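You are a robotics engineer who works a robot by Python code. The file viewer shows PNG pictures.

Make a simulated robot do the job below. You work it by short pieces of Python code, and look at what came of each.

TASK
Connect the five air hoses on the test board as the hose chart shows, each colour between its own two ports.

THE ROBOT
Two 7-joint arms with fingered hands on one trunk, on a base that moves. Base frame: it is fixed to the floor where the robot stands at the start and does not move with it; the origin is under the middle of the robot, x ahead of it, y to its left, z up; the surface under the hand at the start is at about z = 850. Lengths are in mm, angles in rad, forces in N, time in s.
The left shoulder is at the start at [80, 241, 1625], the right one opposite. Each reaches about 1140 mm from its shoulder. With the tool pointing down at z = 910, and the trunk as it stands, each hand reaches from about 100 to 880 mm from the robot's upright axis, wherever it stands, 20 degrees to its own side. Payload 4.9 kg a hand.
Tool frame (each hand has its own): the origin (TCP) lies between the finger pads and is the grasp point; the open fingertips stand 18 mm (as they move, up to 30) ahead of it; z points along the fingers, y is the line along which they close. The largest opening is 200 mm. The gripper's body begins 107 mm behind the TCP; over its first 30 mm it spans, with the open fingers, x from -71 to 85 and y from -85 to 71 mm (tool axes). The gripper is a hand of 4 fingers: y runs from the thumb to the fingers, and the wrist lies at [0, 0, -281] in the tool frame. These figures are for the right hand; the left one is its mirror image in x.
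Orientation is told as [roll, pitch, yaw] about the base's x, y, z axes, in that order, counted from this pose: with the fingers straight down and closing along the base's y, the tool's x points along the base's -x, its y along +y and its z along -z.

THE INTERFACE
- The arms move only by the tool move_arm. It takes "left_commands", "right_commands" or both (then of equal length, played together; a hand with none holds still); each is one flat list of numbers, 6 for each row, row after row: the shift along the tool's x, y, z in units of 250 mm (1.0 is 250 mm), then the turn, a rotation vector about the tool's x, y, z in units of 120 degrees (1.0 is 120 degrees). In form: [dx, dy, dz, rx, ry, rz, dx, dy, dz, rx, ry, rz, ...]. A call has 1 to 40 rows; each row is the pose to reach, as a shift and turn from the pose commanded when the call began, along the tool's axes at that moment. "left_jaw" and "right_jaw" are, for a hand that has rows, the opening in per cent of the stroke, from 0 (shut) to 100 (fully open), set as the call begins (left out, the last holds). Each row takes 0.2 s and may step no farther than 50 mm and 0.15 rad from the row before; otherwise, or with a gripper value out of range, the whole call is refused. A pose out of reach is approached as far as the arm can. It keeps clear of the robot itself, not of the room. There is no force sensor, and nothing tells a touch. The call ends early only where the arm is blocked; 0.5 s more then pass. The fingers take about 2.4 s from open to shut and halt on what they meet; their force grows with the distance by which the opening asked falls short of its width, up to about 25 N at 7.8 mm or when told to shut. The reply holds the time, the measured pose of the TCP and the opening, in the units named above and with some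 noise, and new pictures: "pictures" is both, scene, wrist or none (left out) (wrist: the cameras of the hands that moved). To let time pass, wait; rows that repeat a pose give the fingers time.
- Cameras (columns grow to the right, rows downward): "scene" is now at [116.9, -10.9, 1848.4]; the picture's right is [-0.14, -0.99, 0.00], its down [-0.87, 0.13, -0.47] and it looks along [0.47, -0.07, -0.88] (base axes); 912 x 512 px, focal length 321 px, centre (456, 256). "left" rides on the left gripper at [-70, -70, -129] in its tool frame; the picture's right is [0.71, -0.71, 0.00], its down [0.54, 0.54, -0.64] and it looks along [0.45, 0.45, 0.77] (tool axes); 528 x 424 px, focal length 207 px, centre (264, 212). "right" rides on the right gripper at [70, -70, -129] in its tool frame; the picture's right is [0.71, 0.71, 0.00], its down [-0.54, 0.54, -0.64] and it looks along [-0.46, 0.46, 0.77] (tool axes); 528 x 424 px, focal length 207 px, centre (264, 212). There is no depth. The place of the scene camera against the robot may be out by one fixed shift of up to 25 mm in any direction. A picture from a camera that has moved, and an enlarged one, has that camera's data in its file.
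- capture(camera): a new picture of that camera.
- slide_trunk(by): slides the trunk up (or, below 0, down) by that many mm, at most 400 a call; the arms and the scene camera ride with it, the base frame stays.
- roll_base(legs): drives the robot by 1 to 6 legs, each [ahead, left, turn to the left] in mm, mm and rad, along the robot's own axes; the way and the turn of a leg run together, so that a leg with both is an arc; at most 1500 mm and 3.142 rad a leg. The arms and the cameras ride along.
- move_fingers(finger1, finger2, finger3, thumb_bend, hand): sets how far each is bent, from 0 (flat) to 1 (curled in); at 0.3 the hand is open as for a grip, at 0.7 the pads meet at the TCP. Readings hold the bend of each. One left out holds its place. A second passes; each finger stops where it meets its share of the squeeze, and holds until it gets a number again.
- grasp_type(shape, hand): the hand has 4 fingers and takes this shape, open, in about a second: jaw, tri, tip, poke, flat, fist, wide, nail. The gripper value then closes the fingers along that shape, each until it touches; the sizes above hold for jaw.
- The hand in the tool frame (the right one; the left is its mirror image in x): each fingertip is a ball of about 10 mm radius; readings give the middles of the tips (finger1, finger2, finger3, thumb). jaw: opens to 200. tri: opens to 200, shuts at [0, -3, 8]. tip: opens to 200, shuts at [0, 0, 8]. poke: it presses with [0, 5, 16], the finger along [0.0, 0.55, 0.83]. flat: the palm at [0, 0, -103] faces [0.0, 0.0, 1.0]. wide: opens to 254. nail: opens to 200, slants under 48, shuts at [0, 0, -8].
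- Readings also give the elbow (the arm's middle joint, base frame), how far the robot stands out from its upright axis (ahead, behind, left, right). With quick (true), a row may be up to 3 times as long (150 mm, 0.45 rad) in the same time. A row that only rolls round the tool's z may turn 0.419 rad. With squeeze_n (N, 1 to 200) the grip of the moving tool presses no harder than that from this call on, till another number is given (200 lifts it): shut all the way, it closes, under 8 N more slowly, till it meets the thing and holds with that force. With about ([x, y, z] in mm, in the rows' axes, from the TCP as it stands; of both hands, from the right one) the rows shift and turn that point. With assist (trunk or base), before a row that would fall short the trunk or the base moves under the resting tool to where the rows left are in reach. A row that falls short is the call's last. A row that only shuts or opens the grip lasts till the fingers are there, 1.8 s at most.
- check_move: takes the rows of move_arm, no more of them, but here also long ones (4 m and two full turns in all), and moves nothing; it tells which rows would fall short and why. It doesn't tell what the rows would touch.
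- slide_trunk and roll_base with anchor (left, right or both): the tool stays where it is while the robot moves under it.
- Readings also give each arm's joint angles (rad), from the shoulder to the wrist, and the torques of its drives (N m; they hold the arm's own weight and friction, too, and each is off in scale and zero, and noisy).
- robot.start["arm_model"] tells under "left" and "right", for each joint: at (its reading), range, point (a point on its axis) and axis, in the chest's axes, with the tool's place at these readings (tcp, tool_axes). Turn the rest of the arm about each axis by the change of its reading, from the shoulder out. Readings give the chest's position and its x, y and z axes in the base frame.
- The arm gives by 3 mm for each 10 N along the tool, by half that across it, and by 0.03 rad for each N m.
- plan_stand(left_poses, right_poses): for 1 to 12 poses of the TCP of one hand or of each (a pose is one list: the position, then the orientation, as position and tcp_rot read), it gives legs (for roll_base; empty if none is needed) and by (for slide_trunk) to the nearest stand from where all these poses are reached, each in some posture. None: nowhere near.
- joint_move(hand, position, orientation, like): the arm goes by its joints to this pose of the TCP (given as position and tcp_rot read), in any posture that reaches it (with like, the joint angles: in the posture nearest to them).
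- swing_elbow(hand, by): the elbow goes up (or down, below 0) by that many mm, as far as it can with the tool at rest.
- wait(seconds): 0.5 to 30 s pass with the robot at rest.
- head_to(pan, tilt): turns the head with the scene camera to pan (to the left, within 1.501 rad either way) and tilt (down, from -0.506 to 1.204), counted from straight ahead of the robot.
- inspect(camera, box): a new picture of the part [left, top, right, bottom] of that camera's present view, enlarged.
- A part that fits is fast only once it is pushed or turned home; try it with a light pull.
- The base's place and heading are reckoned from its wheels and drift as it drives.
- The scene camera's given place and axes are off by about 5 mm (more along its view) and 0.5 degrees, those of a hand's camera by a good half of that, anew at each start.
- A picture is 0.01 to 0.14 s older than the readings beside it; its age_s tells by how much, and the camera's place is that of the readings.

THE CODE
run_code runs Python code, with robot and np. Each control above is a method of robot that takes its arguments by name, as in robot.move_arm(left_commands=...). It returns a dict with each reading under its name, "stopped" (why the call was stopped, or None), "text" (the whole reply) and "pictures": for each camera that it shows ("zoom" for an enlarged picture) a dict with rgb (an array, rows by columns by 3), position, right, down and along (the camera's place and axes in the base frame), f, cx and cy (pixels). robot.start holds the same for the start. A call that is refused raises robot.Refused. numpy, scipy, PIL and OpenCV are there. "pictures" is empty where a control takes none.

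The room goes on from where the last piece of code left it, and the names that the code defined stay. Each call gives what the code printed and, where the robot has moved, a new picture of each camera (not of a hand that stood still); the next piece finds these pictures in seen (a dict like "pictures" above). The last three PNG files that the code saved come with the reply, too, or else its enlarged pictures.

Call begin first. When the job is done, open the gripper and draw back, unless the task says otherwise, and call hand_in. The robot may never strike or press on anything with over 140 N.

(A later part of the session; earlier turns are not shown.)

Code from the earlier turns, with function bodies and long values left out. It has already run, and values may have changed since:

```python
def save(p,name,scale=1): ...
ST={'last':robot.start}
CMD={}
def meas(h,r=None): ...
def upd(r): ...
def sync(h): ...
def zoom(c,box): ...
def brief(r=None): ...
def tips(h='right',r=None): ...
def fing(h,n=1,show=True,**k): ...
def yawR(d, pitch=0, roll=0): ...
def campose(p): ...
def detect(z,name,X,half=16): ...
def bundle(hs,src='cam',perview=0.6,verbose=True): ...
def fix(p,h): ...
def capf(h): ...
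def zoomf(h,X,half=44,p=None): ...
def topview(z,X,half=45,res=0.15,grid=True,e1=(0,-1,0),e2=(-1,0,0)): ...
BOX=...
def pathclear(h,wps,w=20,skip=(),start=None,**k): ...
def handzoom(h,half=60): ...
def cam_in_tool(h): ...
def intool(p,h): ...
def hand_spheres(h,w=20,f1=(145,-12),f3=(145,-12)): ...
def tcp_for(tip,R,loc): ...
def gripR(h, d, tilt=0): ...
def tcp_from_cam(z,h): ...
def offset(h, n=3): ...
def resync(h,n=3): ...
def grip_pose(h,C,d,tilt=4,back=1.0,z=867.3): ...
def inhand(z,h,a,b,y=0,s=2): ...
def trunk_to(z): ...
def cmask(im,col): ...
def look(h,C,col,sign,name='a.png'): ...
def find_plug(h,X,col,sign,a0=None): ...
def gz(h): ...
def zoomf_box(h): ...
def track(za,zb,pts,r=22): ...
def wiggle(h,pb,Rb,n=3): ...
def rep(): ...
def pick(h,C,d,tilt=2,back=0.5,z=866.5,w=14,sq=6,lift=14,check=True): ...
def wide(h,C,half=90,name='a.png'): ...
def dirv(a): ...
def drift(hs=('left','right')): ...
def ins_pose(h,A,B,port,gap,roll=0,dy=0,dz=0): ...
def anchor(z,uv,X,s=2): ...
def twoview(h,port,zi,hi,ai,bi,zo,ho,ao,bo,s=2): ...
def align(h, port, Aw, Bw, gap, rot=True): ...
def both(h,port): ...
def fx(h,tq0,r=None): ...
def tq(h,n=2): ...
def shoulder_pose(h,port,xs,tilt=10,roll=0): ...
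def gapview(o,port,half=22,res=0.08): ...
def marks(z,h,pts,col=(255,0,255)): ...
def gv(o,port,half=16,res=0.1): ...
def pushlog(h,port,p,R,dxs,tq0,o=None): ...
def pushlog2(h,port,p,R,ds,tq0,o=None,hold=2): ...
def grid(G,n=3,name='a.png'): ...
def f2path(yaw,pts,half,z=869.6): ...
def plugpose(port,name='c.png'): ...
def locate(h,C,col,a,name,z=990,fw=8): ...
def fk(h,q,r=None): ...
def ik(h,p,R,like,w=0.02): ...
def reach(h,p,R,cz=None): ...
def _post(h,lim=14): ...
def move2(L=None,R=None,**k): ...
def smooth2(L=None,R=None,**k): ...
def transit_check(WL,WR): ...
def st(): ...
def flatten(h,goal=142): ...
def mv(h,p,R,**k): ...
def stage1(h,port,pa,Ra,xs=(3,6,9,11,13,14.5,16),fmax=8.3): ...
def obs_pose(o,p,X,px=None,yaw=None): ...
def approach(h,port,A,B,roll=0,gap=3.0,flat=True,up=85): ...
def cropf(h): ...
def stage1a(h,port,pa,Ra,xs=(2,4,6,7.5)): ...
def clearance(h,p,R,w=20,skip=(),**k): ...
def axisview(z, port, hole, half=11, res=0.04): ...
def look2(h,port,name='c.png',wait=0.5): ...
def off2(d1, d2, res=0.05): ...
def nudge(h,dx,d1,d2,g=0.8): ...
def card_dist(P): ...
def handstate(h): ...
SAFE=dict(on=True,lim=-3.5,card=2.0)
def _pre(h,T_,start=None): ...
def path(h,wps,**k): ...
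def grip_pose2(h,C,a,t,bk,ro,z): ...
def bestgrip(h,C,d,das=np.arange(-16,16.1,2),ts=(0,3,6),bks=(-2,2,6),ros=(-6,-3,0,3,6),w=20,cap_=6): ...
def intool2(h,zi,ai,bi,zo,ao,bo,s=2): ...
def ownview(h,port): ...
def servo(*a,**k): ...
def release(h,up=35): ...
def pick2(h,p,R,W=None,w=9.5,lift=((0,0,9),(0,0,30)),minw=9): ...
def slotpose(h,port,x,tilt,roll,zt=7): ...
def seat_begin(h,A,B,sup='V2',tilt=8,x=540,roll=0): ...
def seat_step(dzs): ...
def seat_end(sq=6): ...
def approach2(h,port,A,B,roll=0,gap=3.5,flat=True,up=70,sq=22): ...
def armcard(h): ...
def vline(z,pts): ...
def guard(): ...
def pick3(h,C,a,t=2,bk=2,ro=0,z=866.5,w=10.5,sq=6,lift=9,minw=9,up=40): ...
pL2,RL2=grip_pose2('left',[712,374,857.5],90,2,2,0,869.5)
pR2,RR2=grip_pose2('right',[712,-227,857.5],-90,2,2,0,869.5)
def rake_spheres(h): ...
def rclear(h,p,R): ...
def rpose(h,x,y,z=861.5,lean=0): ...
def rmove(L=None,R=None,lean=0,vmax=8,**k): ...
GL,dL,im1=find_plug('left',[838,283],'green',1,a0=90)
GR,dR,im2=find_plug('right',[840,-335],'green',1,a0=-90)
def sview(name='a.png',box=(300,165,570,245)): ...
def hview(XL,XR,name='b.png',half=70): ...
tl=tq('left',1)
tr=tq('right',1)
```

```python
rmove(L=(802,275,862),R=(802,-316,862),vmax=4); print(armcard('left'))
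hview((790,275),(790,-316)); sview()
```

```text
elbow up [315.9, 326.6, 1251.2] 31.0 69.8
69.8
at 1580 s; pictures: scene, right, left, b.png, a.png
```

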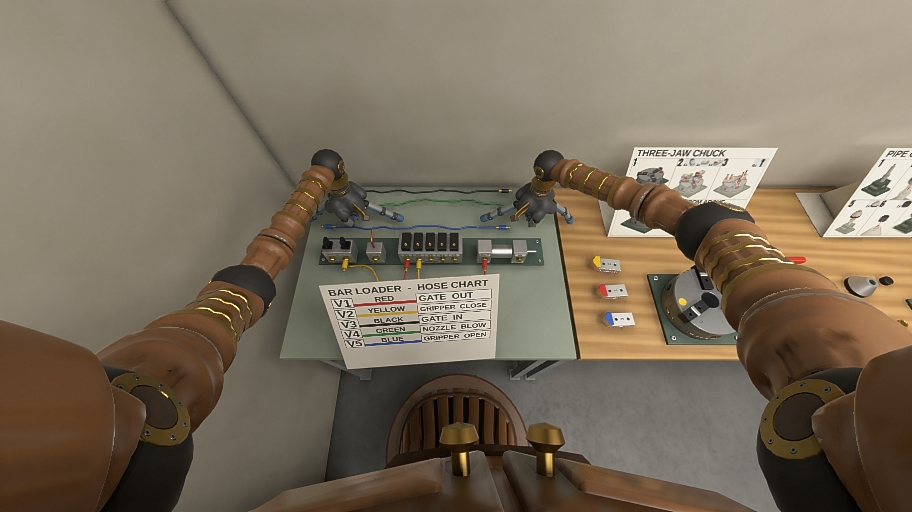

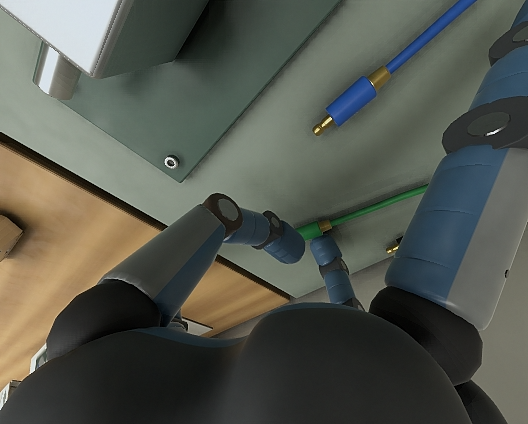

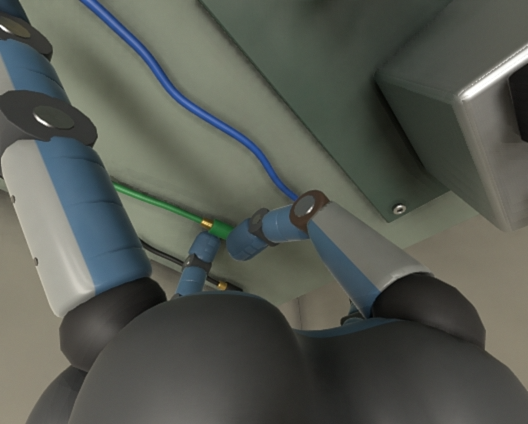

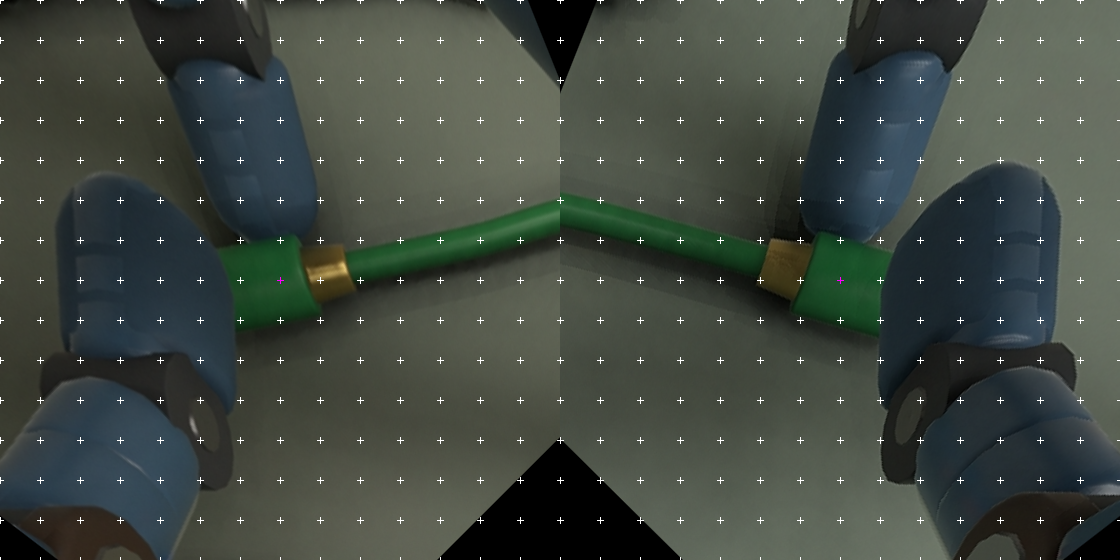

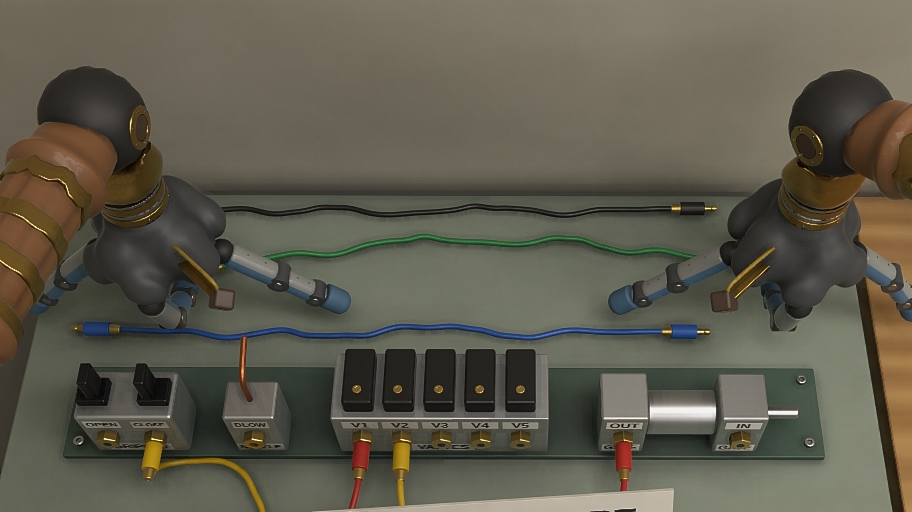

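```python
rmove(L=(775,271,862),R=(775,-311,862),vmax=4); print(armcard('left'))
rmove(L=(785,271,900),R=(785,-311,900),vmax=10)
hview((770,265),(770,-305)); sview()
for x in (845,780):
    for h,y in (('left',140),('right',-190),('right',-160)):
        p,R=rpose(h,x,y); print(x,h,y,rclear(h,p,R),round(reach(h,p,R)))
```

```text
52.5
845 left 140 [(18.2, 'backwall', 'f2'), (58.0, 'coil', 'cam'), (68.2, 'tube', 'palm')] 818
845 right -190 [(17.7, 'backwall', 'f2'), (68.5, 'coil', 'cam'), (69.4, 'plate', 'th')] 829
845 right -160 [(17.7, 'backwall', 'f2'), (59.3, 'coil', 'cam'), (69.4, 'plate', 'th')] 834
780 left 140 [(12.7, 'tube', 'palm'), (17.7, 'man', 'th'), (27.1, 'coil', 'th')] 764
780 right -190 [(23.6, 'cylO', 'th'), (30.8, 'plate', 'f1'), (45.1, 'man', 'f1')] 776
780 right -160 [(22.2, 'cylO', 'th'), (30.8, 'plate', 'f1'), (33.9, 'coil', 'cam')] 781
at 1585 s; pictures: scene, right, left, b.png, a.png
```

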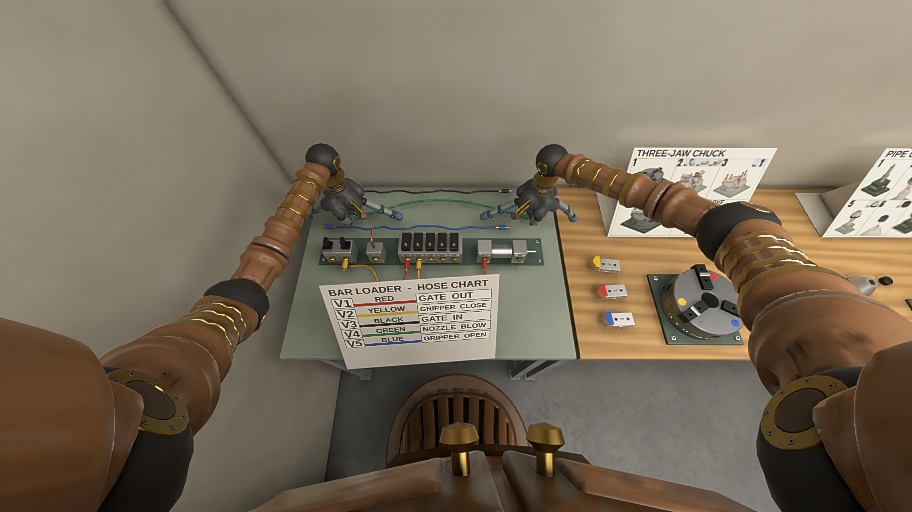

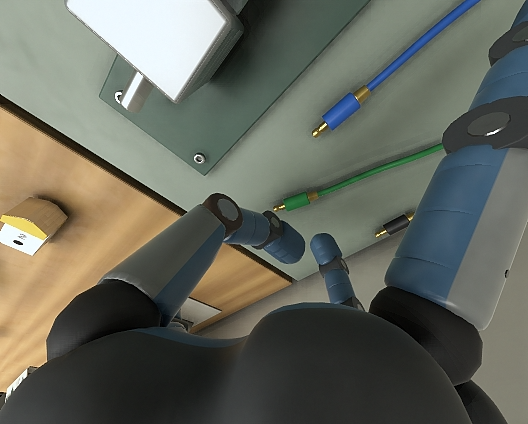

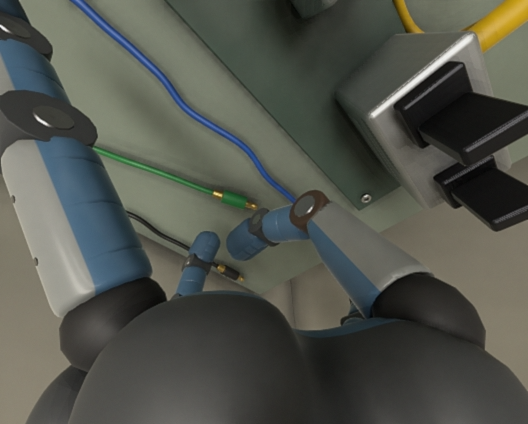

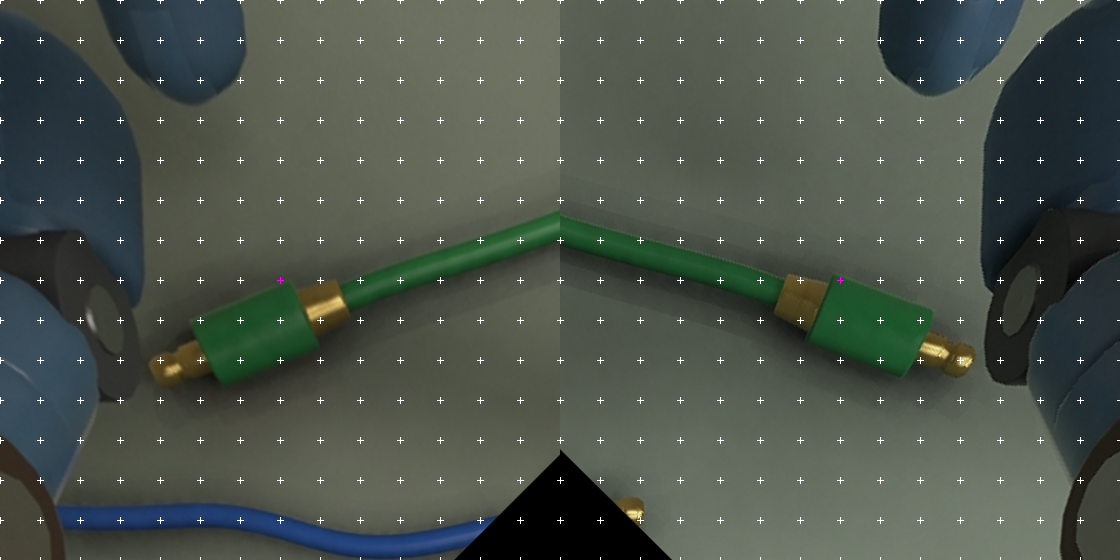

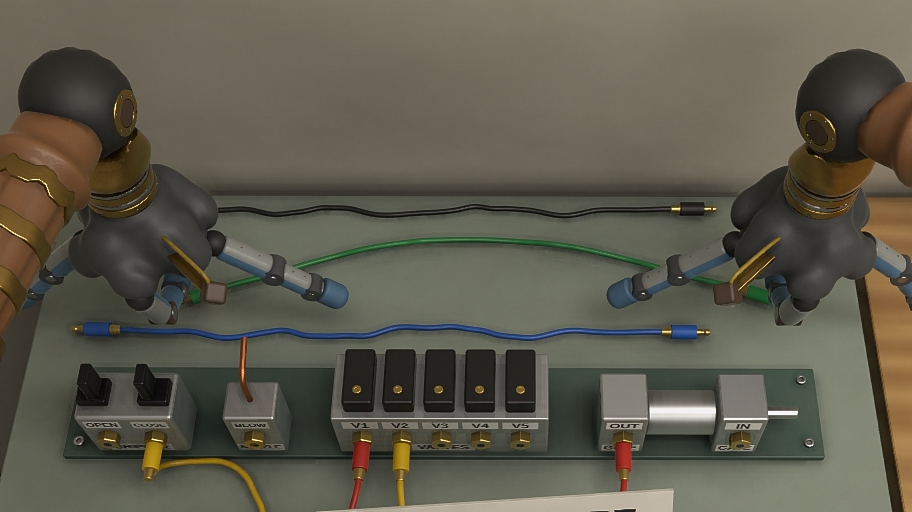

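```python
rmove(R=(808,-215,895),vmax=14); rmove(R=(808,-215,862),vmax=7); rmove(R=(762,-215,862),vmax=5); rmove(R=(770,-215,905),vmax=10)
for h in ('left','right'): pass
rmove(L=(820,350,930),R=(820,-252,930),vmax=14)
for h in ('left','right'): fing(h,2,finger2=0.3)
upd(robot.wait(seconds=1)); tips('left'); tips('right')
hview((850,350),(850,-252)); sview()
for x in (886,850,815):
    for h,y in (('left',352),('right',-252)):
        for ln in (0,4):
            p,R=rpose(h,x,y,lean=ln); print(x,h,y,ln,rclear(h,p,R),round(reach(h,p,R)))
```

```text
fingers 140.6 [0.0, 0.3, 0.0, 0.91] [[-152.9, -0.4, -20.2], [-0.7, 109.1, 8.1], [150.4, 0.3, -16.6], [-0.1, 25.2, -29.6]]
fingers 140.6 [0.0, 0.3, 0.0, 0.91] [[152.9, -0.3, -21.3], [-0.3, 110.1, 8.2], [-139.9, -0.8, -9.0], [0.2, 25.7, -29.0]]
fingers 140.1 [0.0, 0.3, 0.0, 0.9] [[-152.9, -0.4, -20.2], [-0.7, 109.1, 8.1], [150.4, 0.3, -16.6], [0.9, 24.7, -26.8]]
fingers 140.6 [0.0, 0.3, 0.0, 0.91] [[152.9, -0.3, -21.3], [-0.3, 110.1, 8.2], [-139.9, -0.8, -9.0], [-0.7, 26.2, -26.0]]
886 left 352 0 [(-3.5, 'backwall', 'f2'), (29.5, 'leftwall', 'f3'), (76.7, 'jaws', 'cam')] 848
886 left 352 4 [(-3.5, 'backwall', 'f2'), (29.5, 'leftwall', 'f3'), (63.8, 'jaws', 'cam')] 837
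886 right -252 0 [(-3.5, 'backwall', 'f2'), (78.0, 'plate', 'th'), (89.6, 'cylO', 'cam')] 829
886 right -252 4 [(-3.5, 'backwall', 'f2'), (69.2, 'plate', 'th'), (73.9, 'cylO', 'cam')] 817
850 left 352 0 [(29.5, 'leftwall', 'f3'), (32.5, 'backwall', 'f2'), (43.8, 'jaws', 'cam')] 819
850 left 352 4 [(29.5, 'jaws', 'cam'), (29.5, 'leftwall', 'f3'), (32.5, 'backwall', 'f2')] 808
850 right -252 0 [(32.5, 'backwall', 'f2'), (53.4, 'plate', 'th'), (60.4, 'cylI', 'th')] 799
850 right -252 4 [(32.5, 'backwall', 'f2'), (42.9, 'plate', 'th'), (50.8, 'cylO', 'cam')] 788
815 left 352 0 [(17.2, 'jaws', 'cam'), (26.6, 'grip', 'th'), (29.5, 'leftwall', 'f3')] 791
815 left 352 4 [(1.2, 'jaws', 'cam'), (18.8, 'grip', 'th'), (29.5, 'leftwall', 'f3')] 780
815 right -252 0 [(26.8, 'cylI', 'th'), (34.2, 'plate', 'f1'), (54.3, 'man', 'f1')] 771
815 right -252 4 [(18.4, 'cylI', 'th'), (29.6, 'plate', 'f1'), (40.9, 'cylO', 'cam')] 759
at 1604 s; pictures: scene, right, left, b.png, a.png
```

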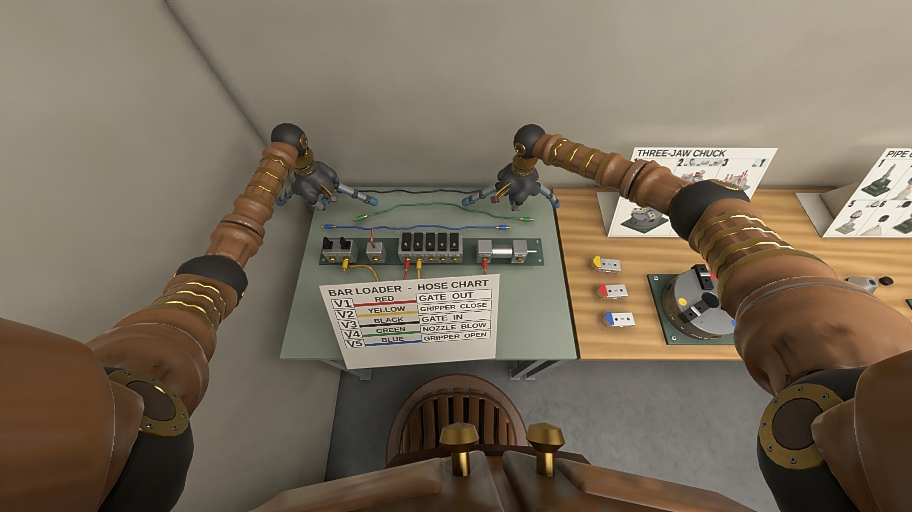

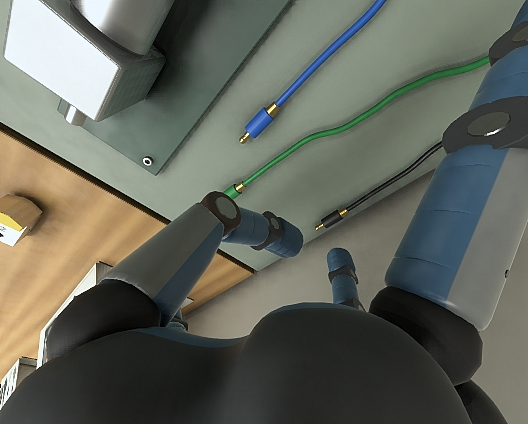

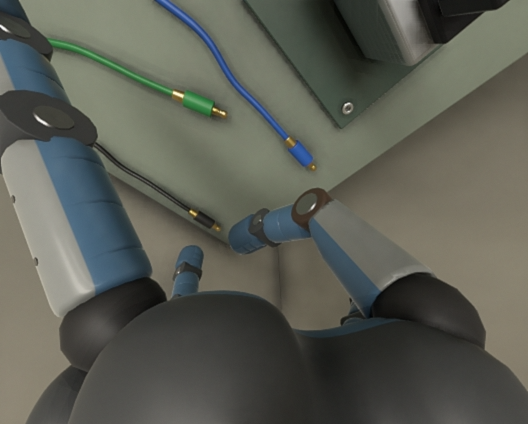

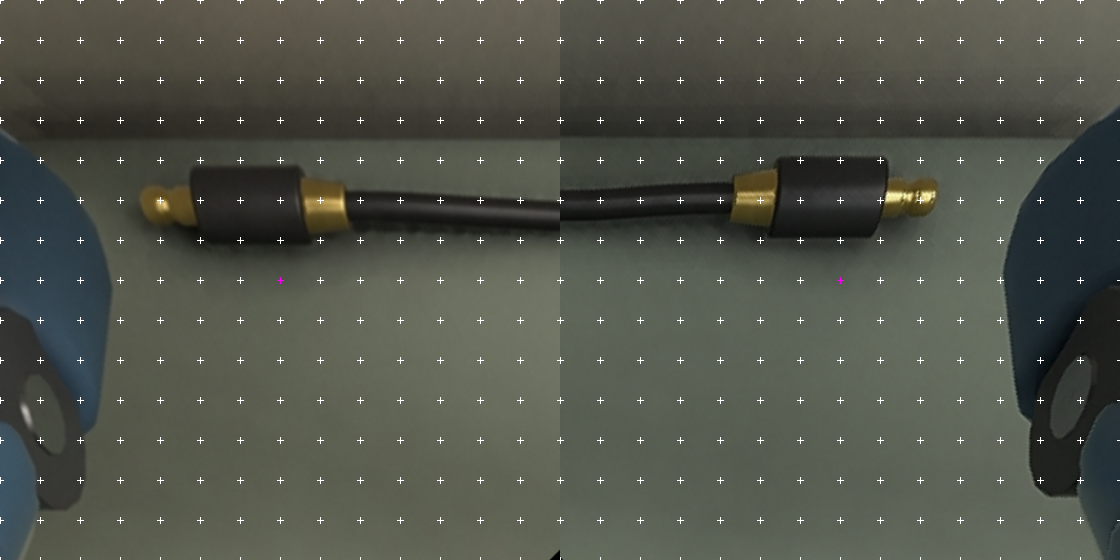

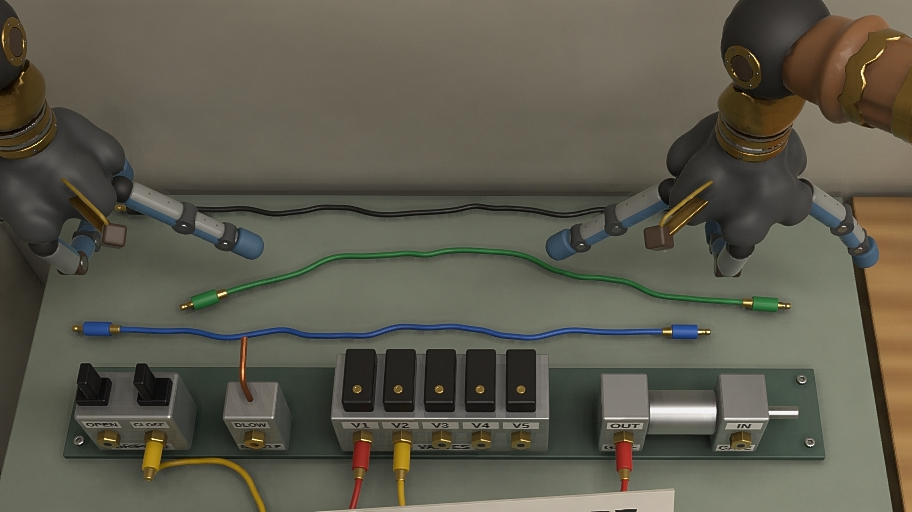

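```python
rmove(L=(872,355,895),R=(872,-247,895),lean=3,vmax=12); upd(robot.wait(seconds=0.5)); resync('left',3); resync('right',3); tl=tq('left',1); tr=tq('right',1)
rmove(L=(881,355,882),R=(881.5,-247,882),lean=3,vmax=4); rmove(L=(881,355,869),R=(881.5,-247,870.5),lean=3,vmax=4)
print(fx('left',tl),fx('right',tr),meas('left')[0]-CMD['left'][0],meas('right')[0]-CMD['right'][0])
rmove(L=(872,355,862),R=(872,-247,862),lean=3,vmax=3)
print(fx('left',tl),fx('right',tr),meas('left')[0]-CMD['left'][0],meas('right')[0]-CMD['right'][0])
hview((850,350),(850,-252)); sview()
```

```text
[ 0.16  0.35 -0.37] [ 0.06 -0.14  0.95] [ 1.07  0.8  -0.28] [-0.22 -0.9  -0.13]
[-0.48  0.12  0.1 ] [-0.28 -0.29  2.16] [1.37 2.   0.02] [-1.32  0.9   0.47]
at 1616 s; pictures: scene, right, left, b.png, a.png
```

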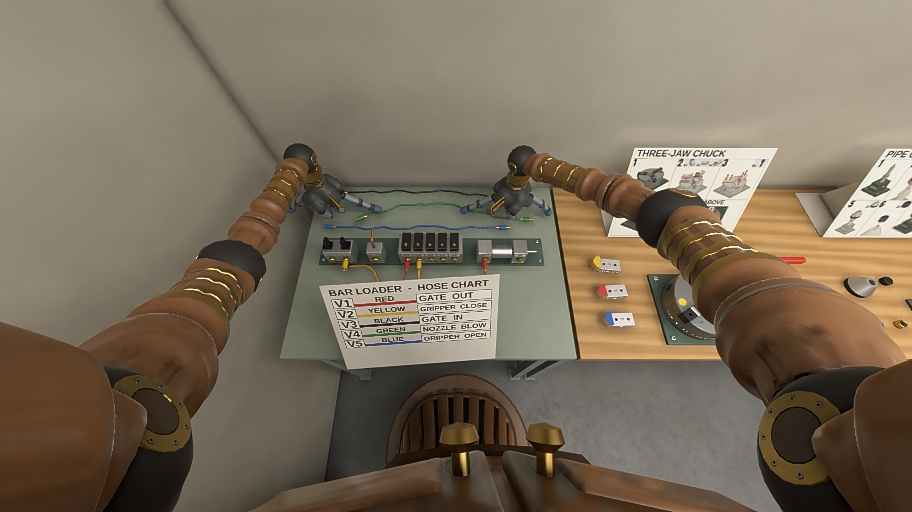

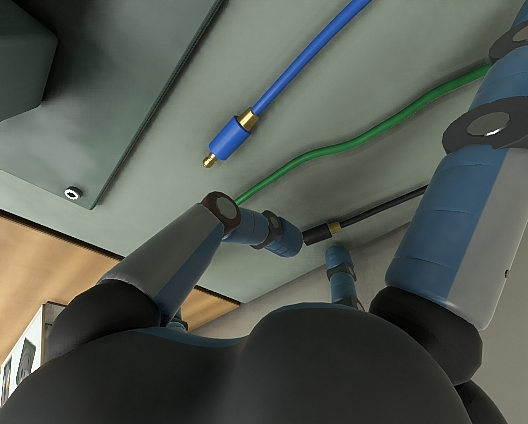

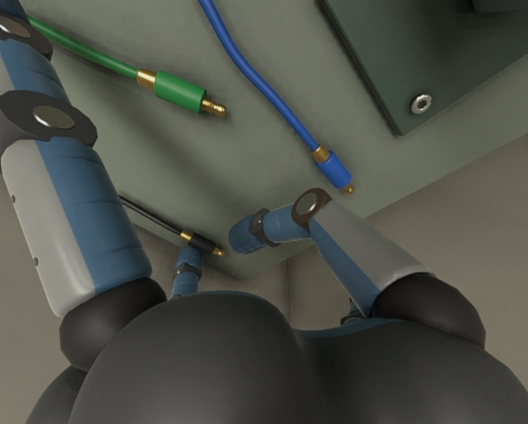

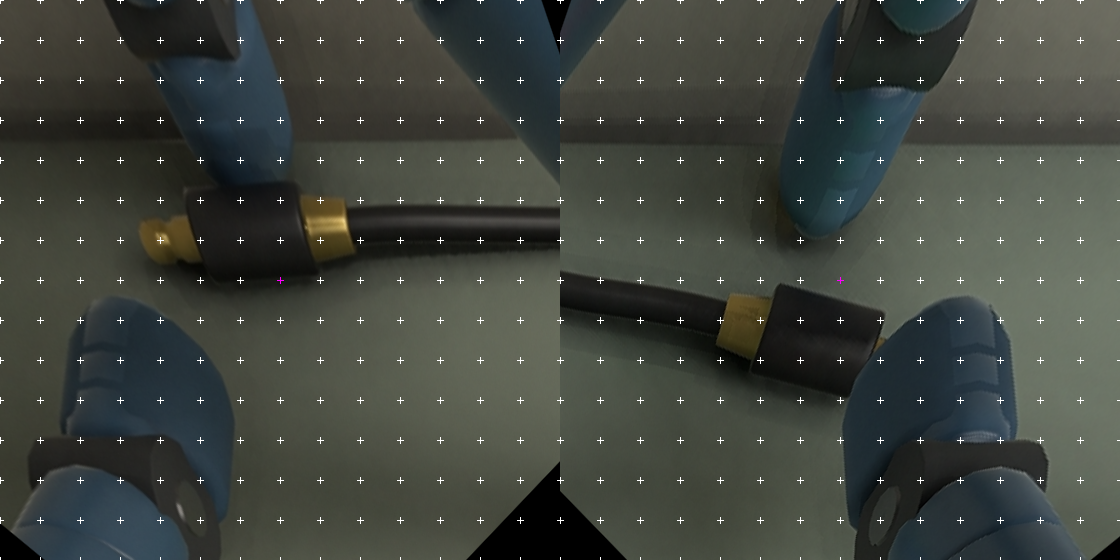

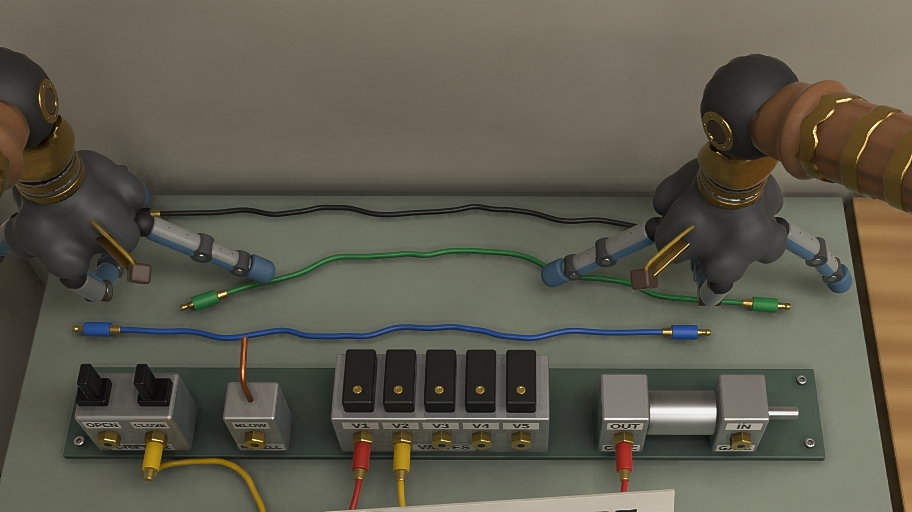

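```python
rmove(L=(845,353,862),R=(845,-243,862),lean=0,vmax=5); hview((830,350),(830,-245),'c.png')
rmove(L=(810,349,862),R=(810,-239,862),lean=0,vmax=4); print(armcard('left'))
rmove(L=(818,349,915),R=(818,-239,915),vmax=10)
hview((800,345),(800,-240)); sview()
```

```text
89.4
at 1624 s; pictures: scene, right, left, c.png, b.png, a.png
```

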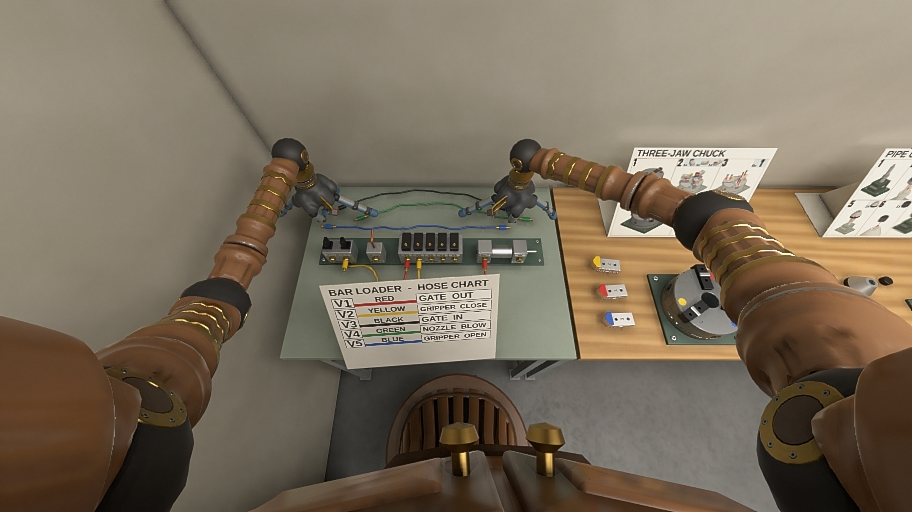

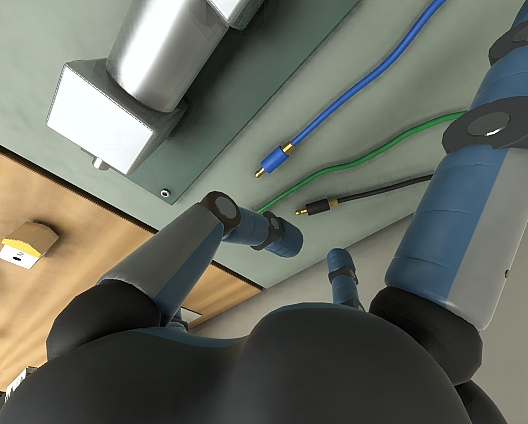

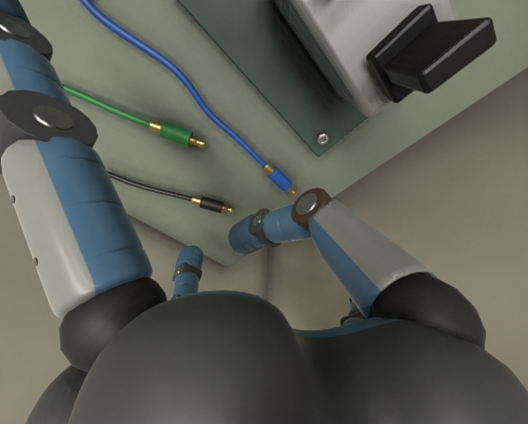

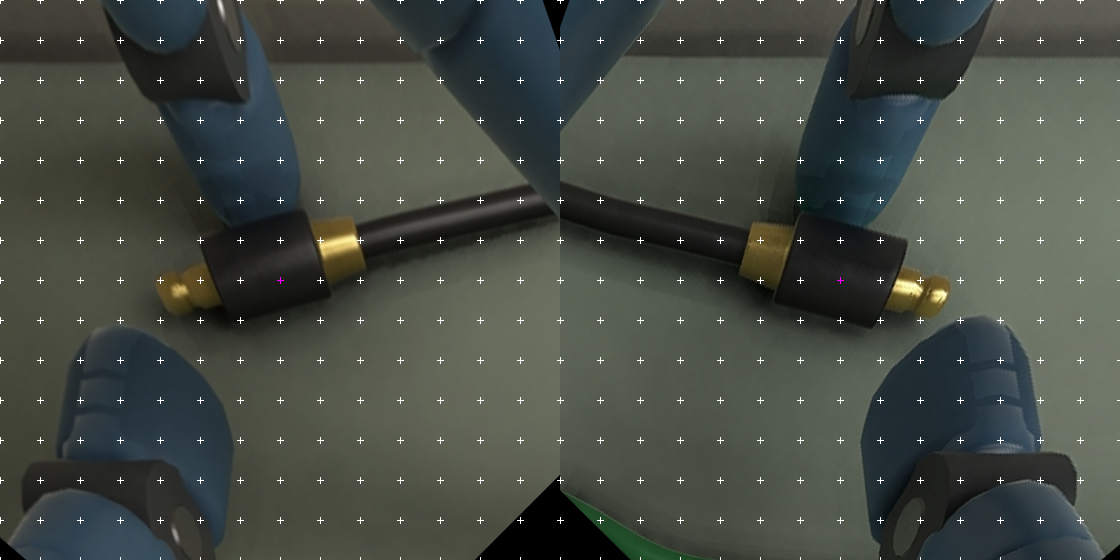

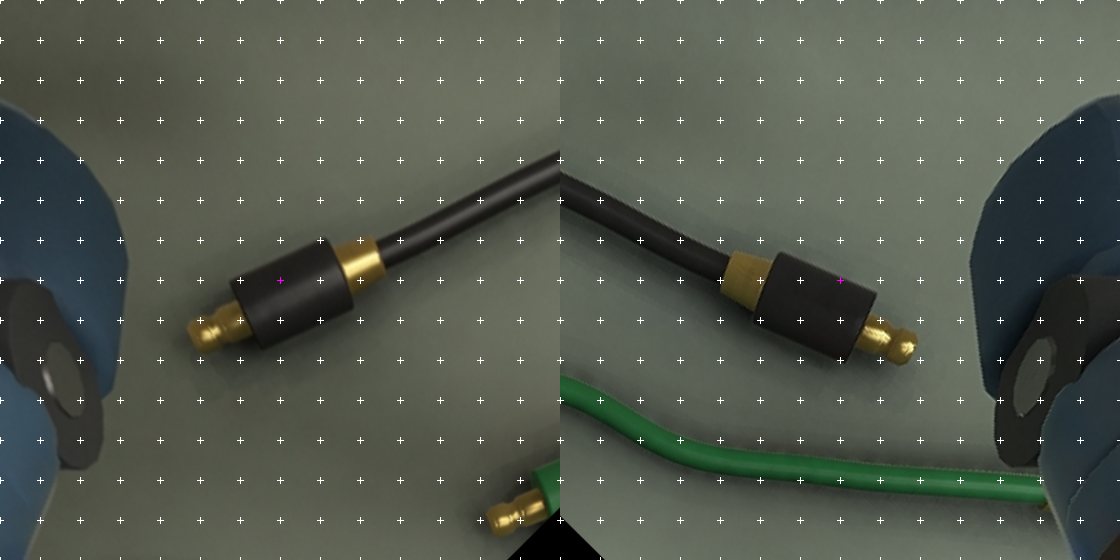

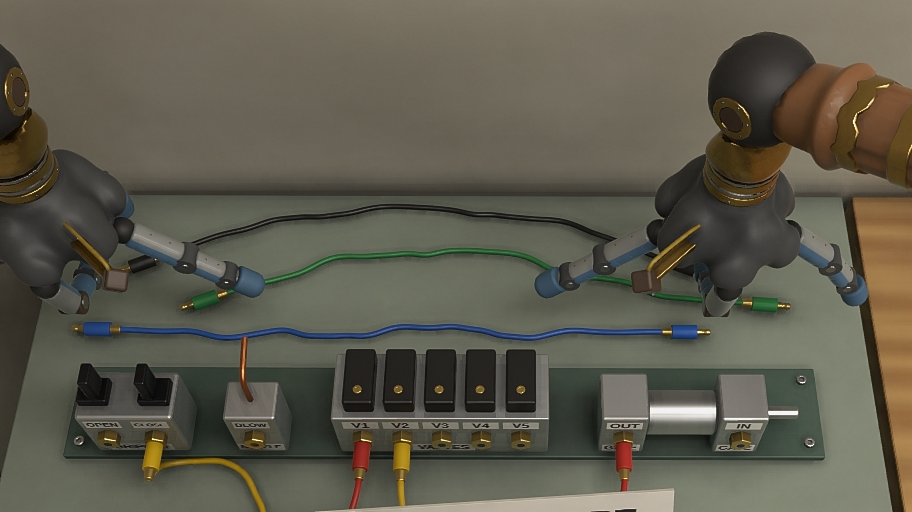

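```python
SAFE['on']=False
try: smooth2(L=([745,345,1010],yawR(-90)),R=([745,-235,1010],yawR(-90)))
finally: SAFE['on']=True
for h in ('left','right'): upd(robot.grasp_type(shape='tip',hand=h))
move2(L=CMD['left'],R=CMD['right'],left_jaw=10.5,right_jaw=10.5,squeeze_n=30,hold=9,verbose=False); tips('left'); tips('right')
CL,dL=locate('left',[785,342],'black',114,'a.png',z=975); CR,dR=locate('right',[785,-233],'black',-114,'b.png',z=975); brief()
```

```text
tip 20.9 [0.0, 0.66, 0.0, 0.66] [[-145.2, -0.7, -12.9], [0.1, 20.3, 8.7], [146.3, -0.8, -13.0], [-0.1, -21.8, 7.7]]
tip 20.3 [0.0, 0.66, 0.0, 0.66] [[146.0, -0.2, -12.5], [-0.6, 19.9, 8.5], [-145.6, 0.4, -12.7], [-0.1, -19.7, 8.0]]
left black centre [794.62 343.62 857.5 ] dir 117.0 score 0.65
right black centre [ 792.12 -234.62  857.5 ] dir -114.0 score 0.84
left_elbow [362.3, 352.0, 1305.0]; right_elbow [444.3, -467.2, 1373.5]; stands out [856.0, 300.0, 580.0, 472.0]; robot x, y, heading [1.8, -81.2, 0.001]; chest position [9.3, -77.8, 1594.6];
at 1639 s; pictures: scene, right, left, a.png, b.png
```

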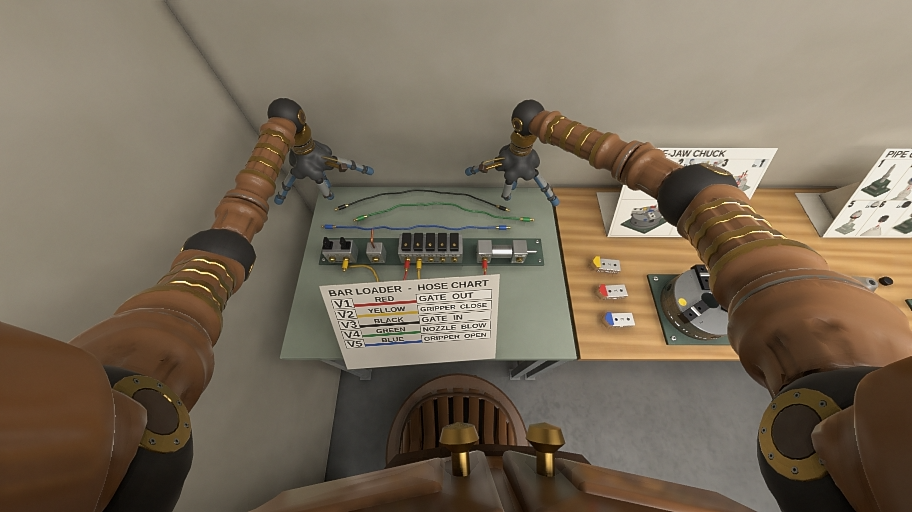

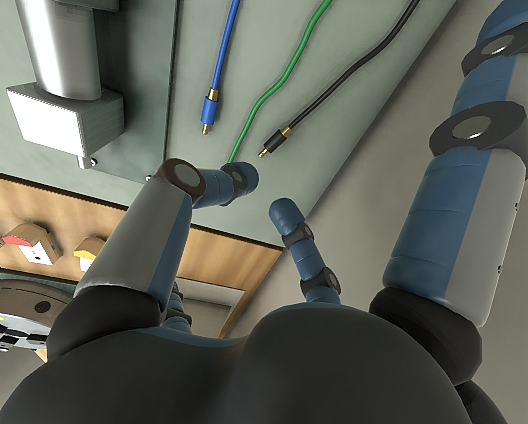

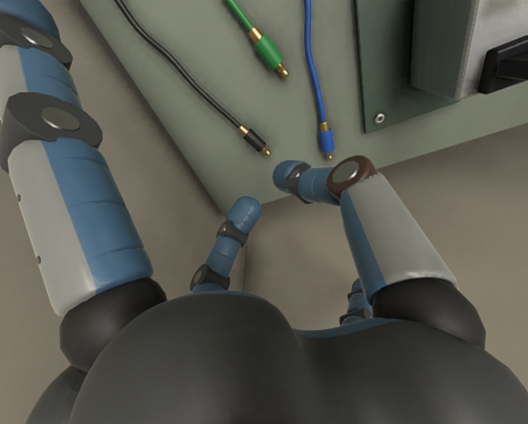

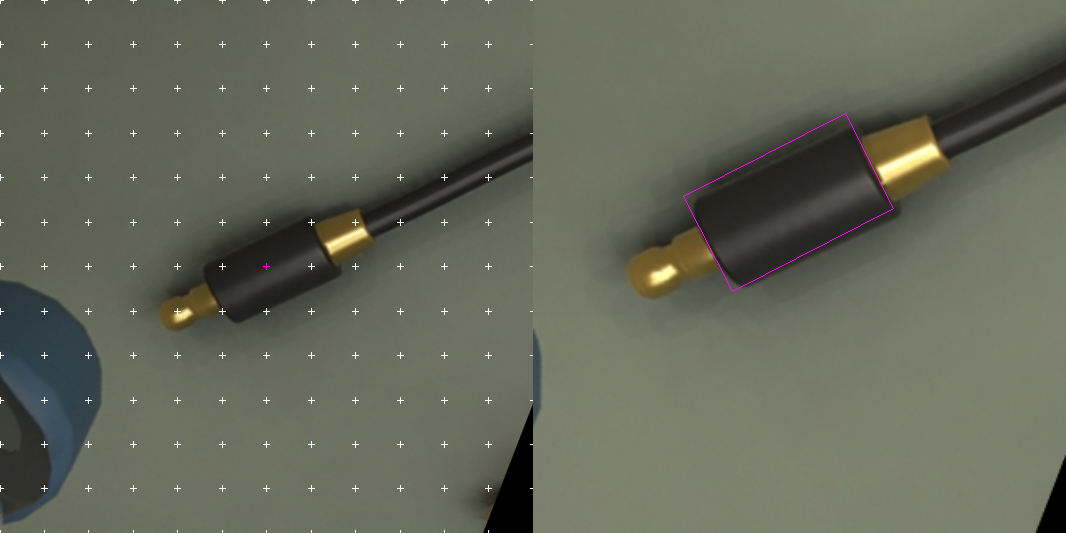

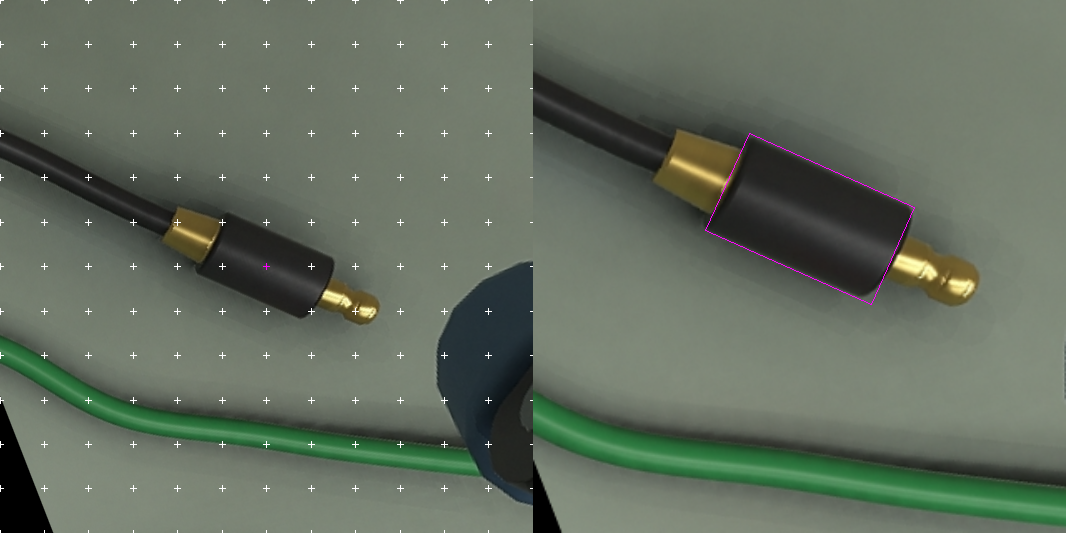

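```python
CL=np.array([793.9,342.6,857.5]); CR=np.array([792.3,-234.6,857.5])
trunk_to(1545); print(armcard('left'))
pL,RL=pick3('left',CL,115,bk=2,w=11); print(armcard('left'))
pR,RR=pick3('right',CR,-114,bk=2,w=10.5)
grid([np.asarray(gz(h)['rgb']) for h in ('left','right')],2,'a.png')
```

```text
left_elbow [362.9, 367.4, 1263.7]; right_elbow [447.5, -486.1, 1346.8]; stands out [856.0, 300.0, 580.0, 491.0]; robot x, y, heading [1.8, -81.2, 0.001]; chest position [7.8, -78.3, 1546.3]; 
121.5
left [794.86 340.53 866.5 ] 839 [(24.7, 'backwall', 'palm'), (55.0, 'leftwall', 'f3')]
left at [795.  341.2 870.3] err [0.14 0.67 3.8 ] rerr [-3.  1. -5.] elbow [393.8, 317.5, 1264.8] q [ 0.56  0.84 -0.92  0.74  0.62 -1.39  0.46]
[ 1.8  0.9 -8.6]
tip 14.0 [0.17, 0.68, 0.21, 0.67] [[-127.8, -0.1, 1.1], [0.2, 14.6, 7.0], [123.3, 0.3, 2.6], [0.3, -13.7, 7.8]]
tip 13.6 [0.21, 0.69, 0.22, 0.68] [[-122.1, 0.3, 3.7], [0.2, 14.6, 7.0], [120.7, 0.1, 5.4], [0.3, -13.7, 7.8]]
93.7
right [ 793.23 -232.52  866.5 ] 825 [(26.7, 'backwall', 'palm'), (62.3, 'plate', 'f3')]
right at [ 791.6 -231.9  869.8] err [-1.63  0.62  3.3 ] rerr [3. 2. 2.] elbow [452.0, -405.3, 1312.0] q [ 0.34  1.02 -1.58  0.85  1.13 -1.24  1.02]
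[ 1.4  0.1 -8.6]
tip 13.6 [0.18, 0.68, 0.21, 0.67] [[127.0, -0.2, 1.0], [0.1, 15.1, 7.1], [-121.0, -0.1, 3.9], [0.3, -15.0, 7.6]]
tip 13.7 [0.22, 0.68, 0.17, 0.67] [[120.9, -0.1, 4.2], [0.1, 15.1, 7.1], [-126.5, 0.2, 1.0], [0.3, -15.0, 7.6]]
at 1660 s; pictures: scene, right, left, a.png
```

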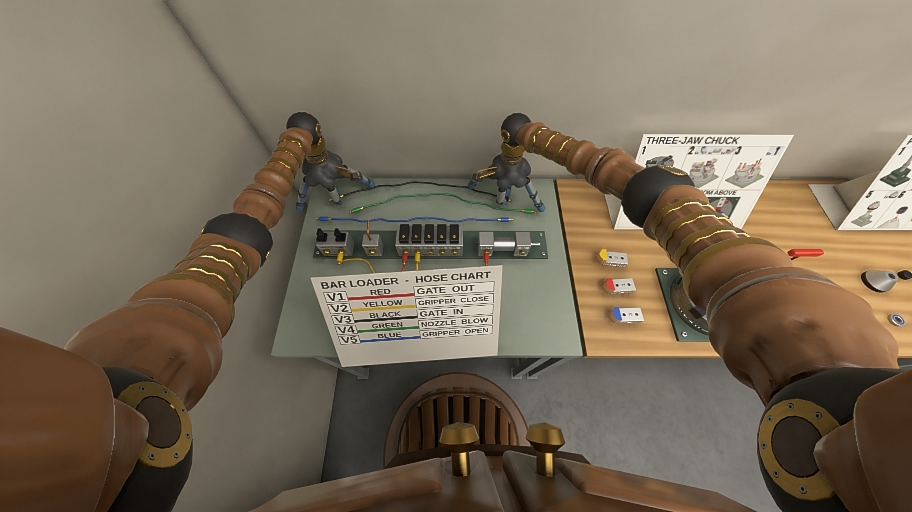

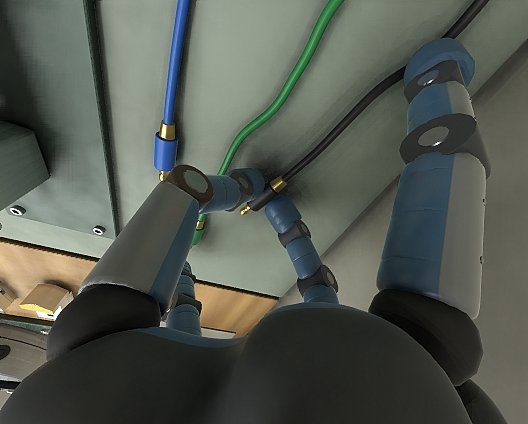

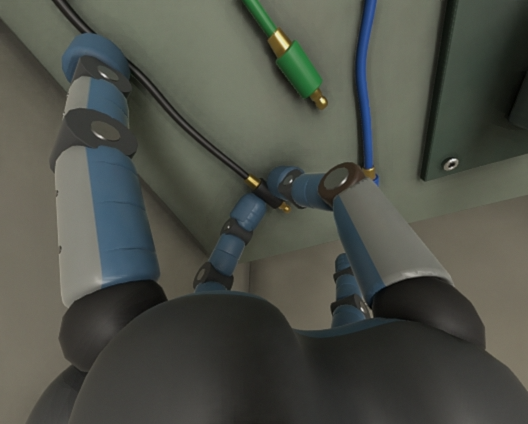

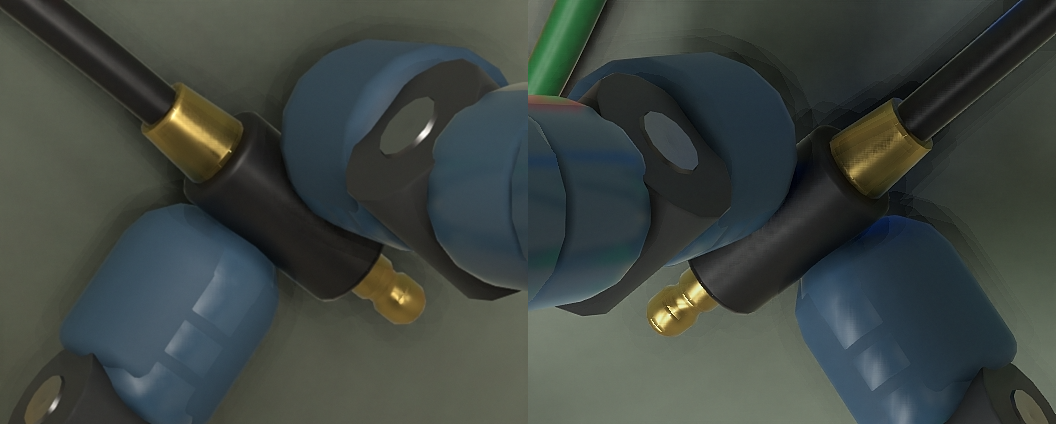

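```python
smooth2(L=(pL+[-3,-6,30],RL),R=(pR+[-2,5,30],RR),vmax=8)
smooth2(L=([775,325,935],yawR(-85)),R=([775,-235,935],yawR(-95)),vmax=10,wmax=0.06)
upd(robot.slide_trunk(by=1760-ST['last']['chest position'][2])); upd(robot.wait(seconds=1)); sync('left'); sync('right'); print(CMD['left'][0],CMD['right'][0]); tips('left'); tips('right'); brief()
WL=[([640,315,1115],yawR(-90)),([555,310,1115],yawR(-95)),([534,230,1095],yawR(-130)),([537,110,1050],yawR(-160)),([534,50,1000],yawR(-180))]
WR=[([640,-245,1115],yawR(-90)),([555,-245,1115],yawR(-85)),([537,-240,1095],yawR(-50)),([537,-230,1050],yawR(-20)),([534,-230,1000],yawR(0))]
transit_check(WL,WR); sview(box=(300,150,600,330))
```

```text
[ 774.8  323.9 1148. ] [ 772.5 -234.7 1147.8]
tip 13.5 [0.22, 0.69, 0.22, 0.68] [[-122.1, 0.3, 3.7], [0.2, 14.6, 7.0], [120.7, 0.1, 5.4], [0.3, -13.7, 7.8]]
tip 13.7 [0.22, 0.68, 0.17, 0.67] [[120.8, -0.1, 4.8], [0.1, 15.1, 7.1], [-126.5, 0.2, 1.0], [0.3, -15.0, 7.6]]
left_elbow [356.5, 359.5, 1462.9]; right_elbow [448.6, -471.9, 1551.8]; stands out [846.0, 300.0, 537.0, 478.0]; robot x, y, heading [1.8, -81.2, 0.001]; chest position [9.6, -77.8, 1758.7]; 
L [(23.5, 'card', 'f1'), (37.3, 'coil', 'f3'), (43.8, 'backwall', 'palm'), (56.8, 'man', 'f3')]
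R [(15.2, 'card', 'f1'), (45.6, 'backwall', 'palm'), (62.7, 'cylI', 'f3'), (72.7, 'cylO', 'f2')]
at 1670 s; pictures: scene, right, left, a.png
```

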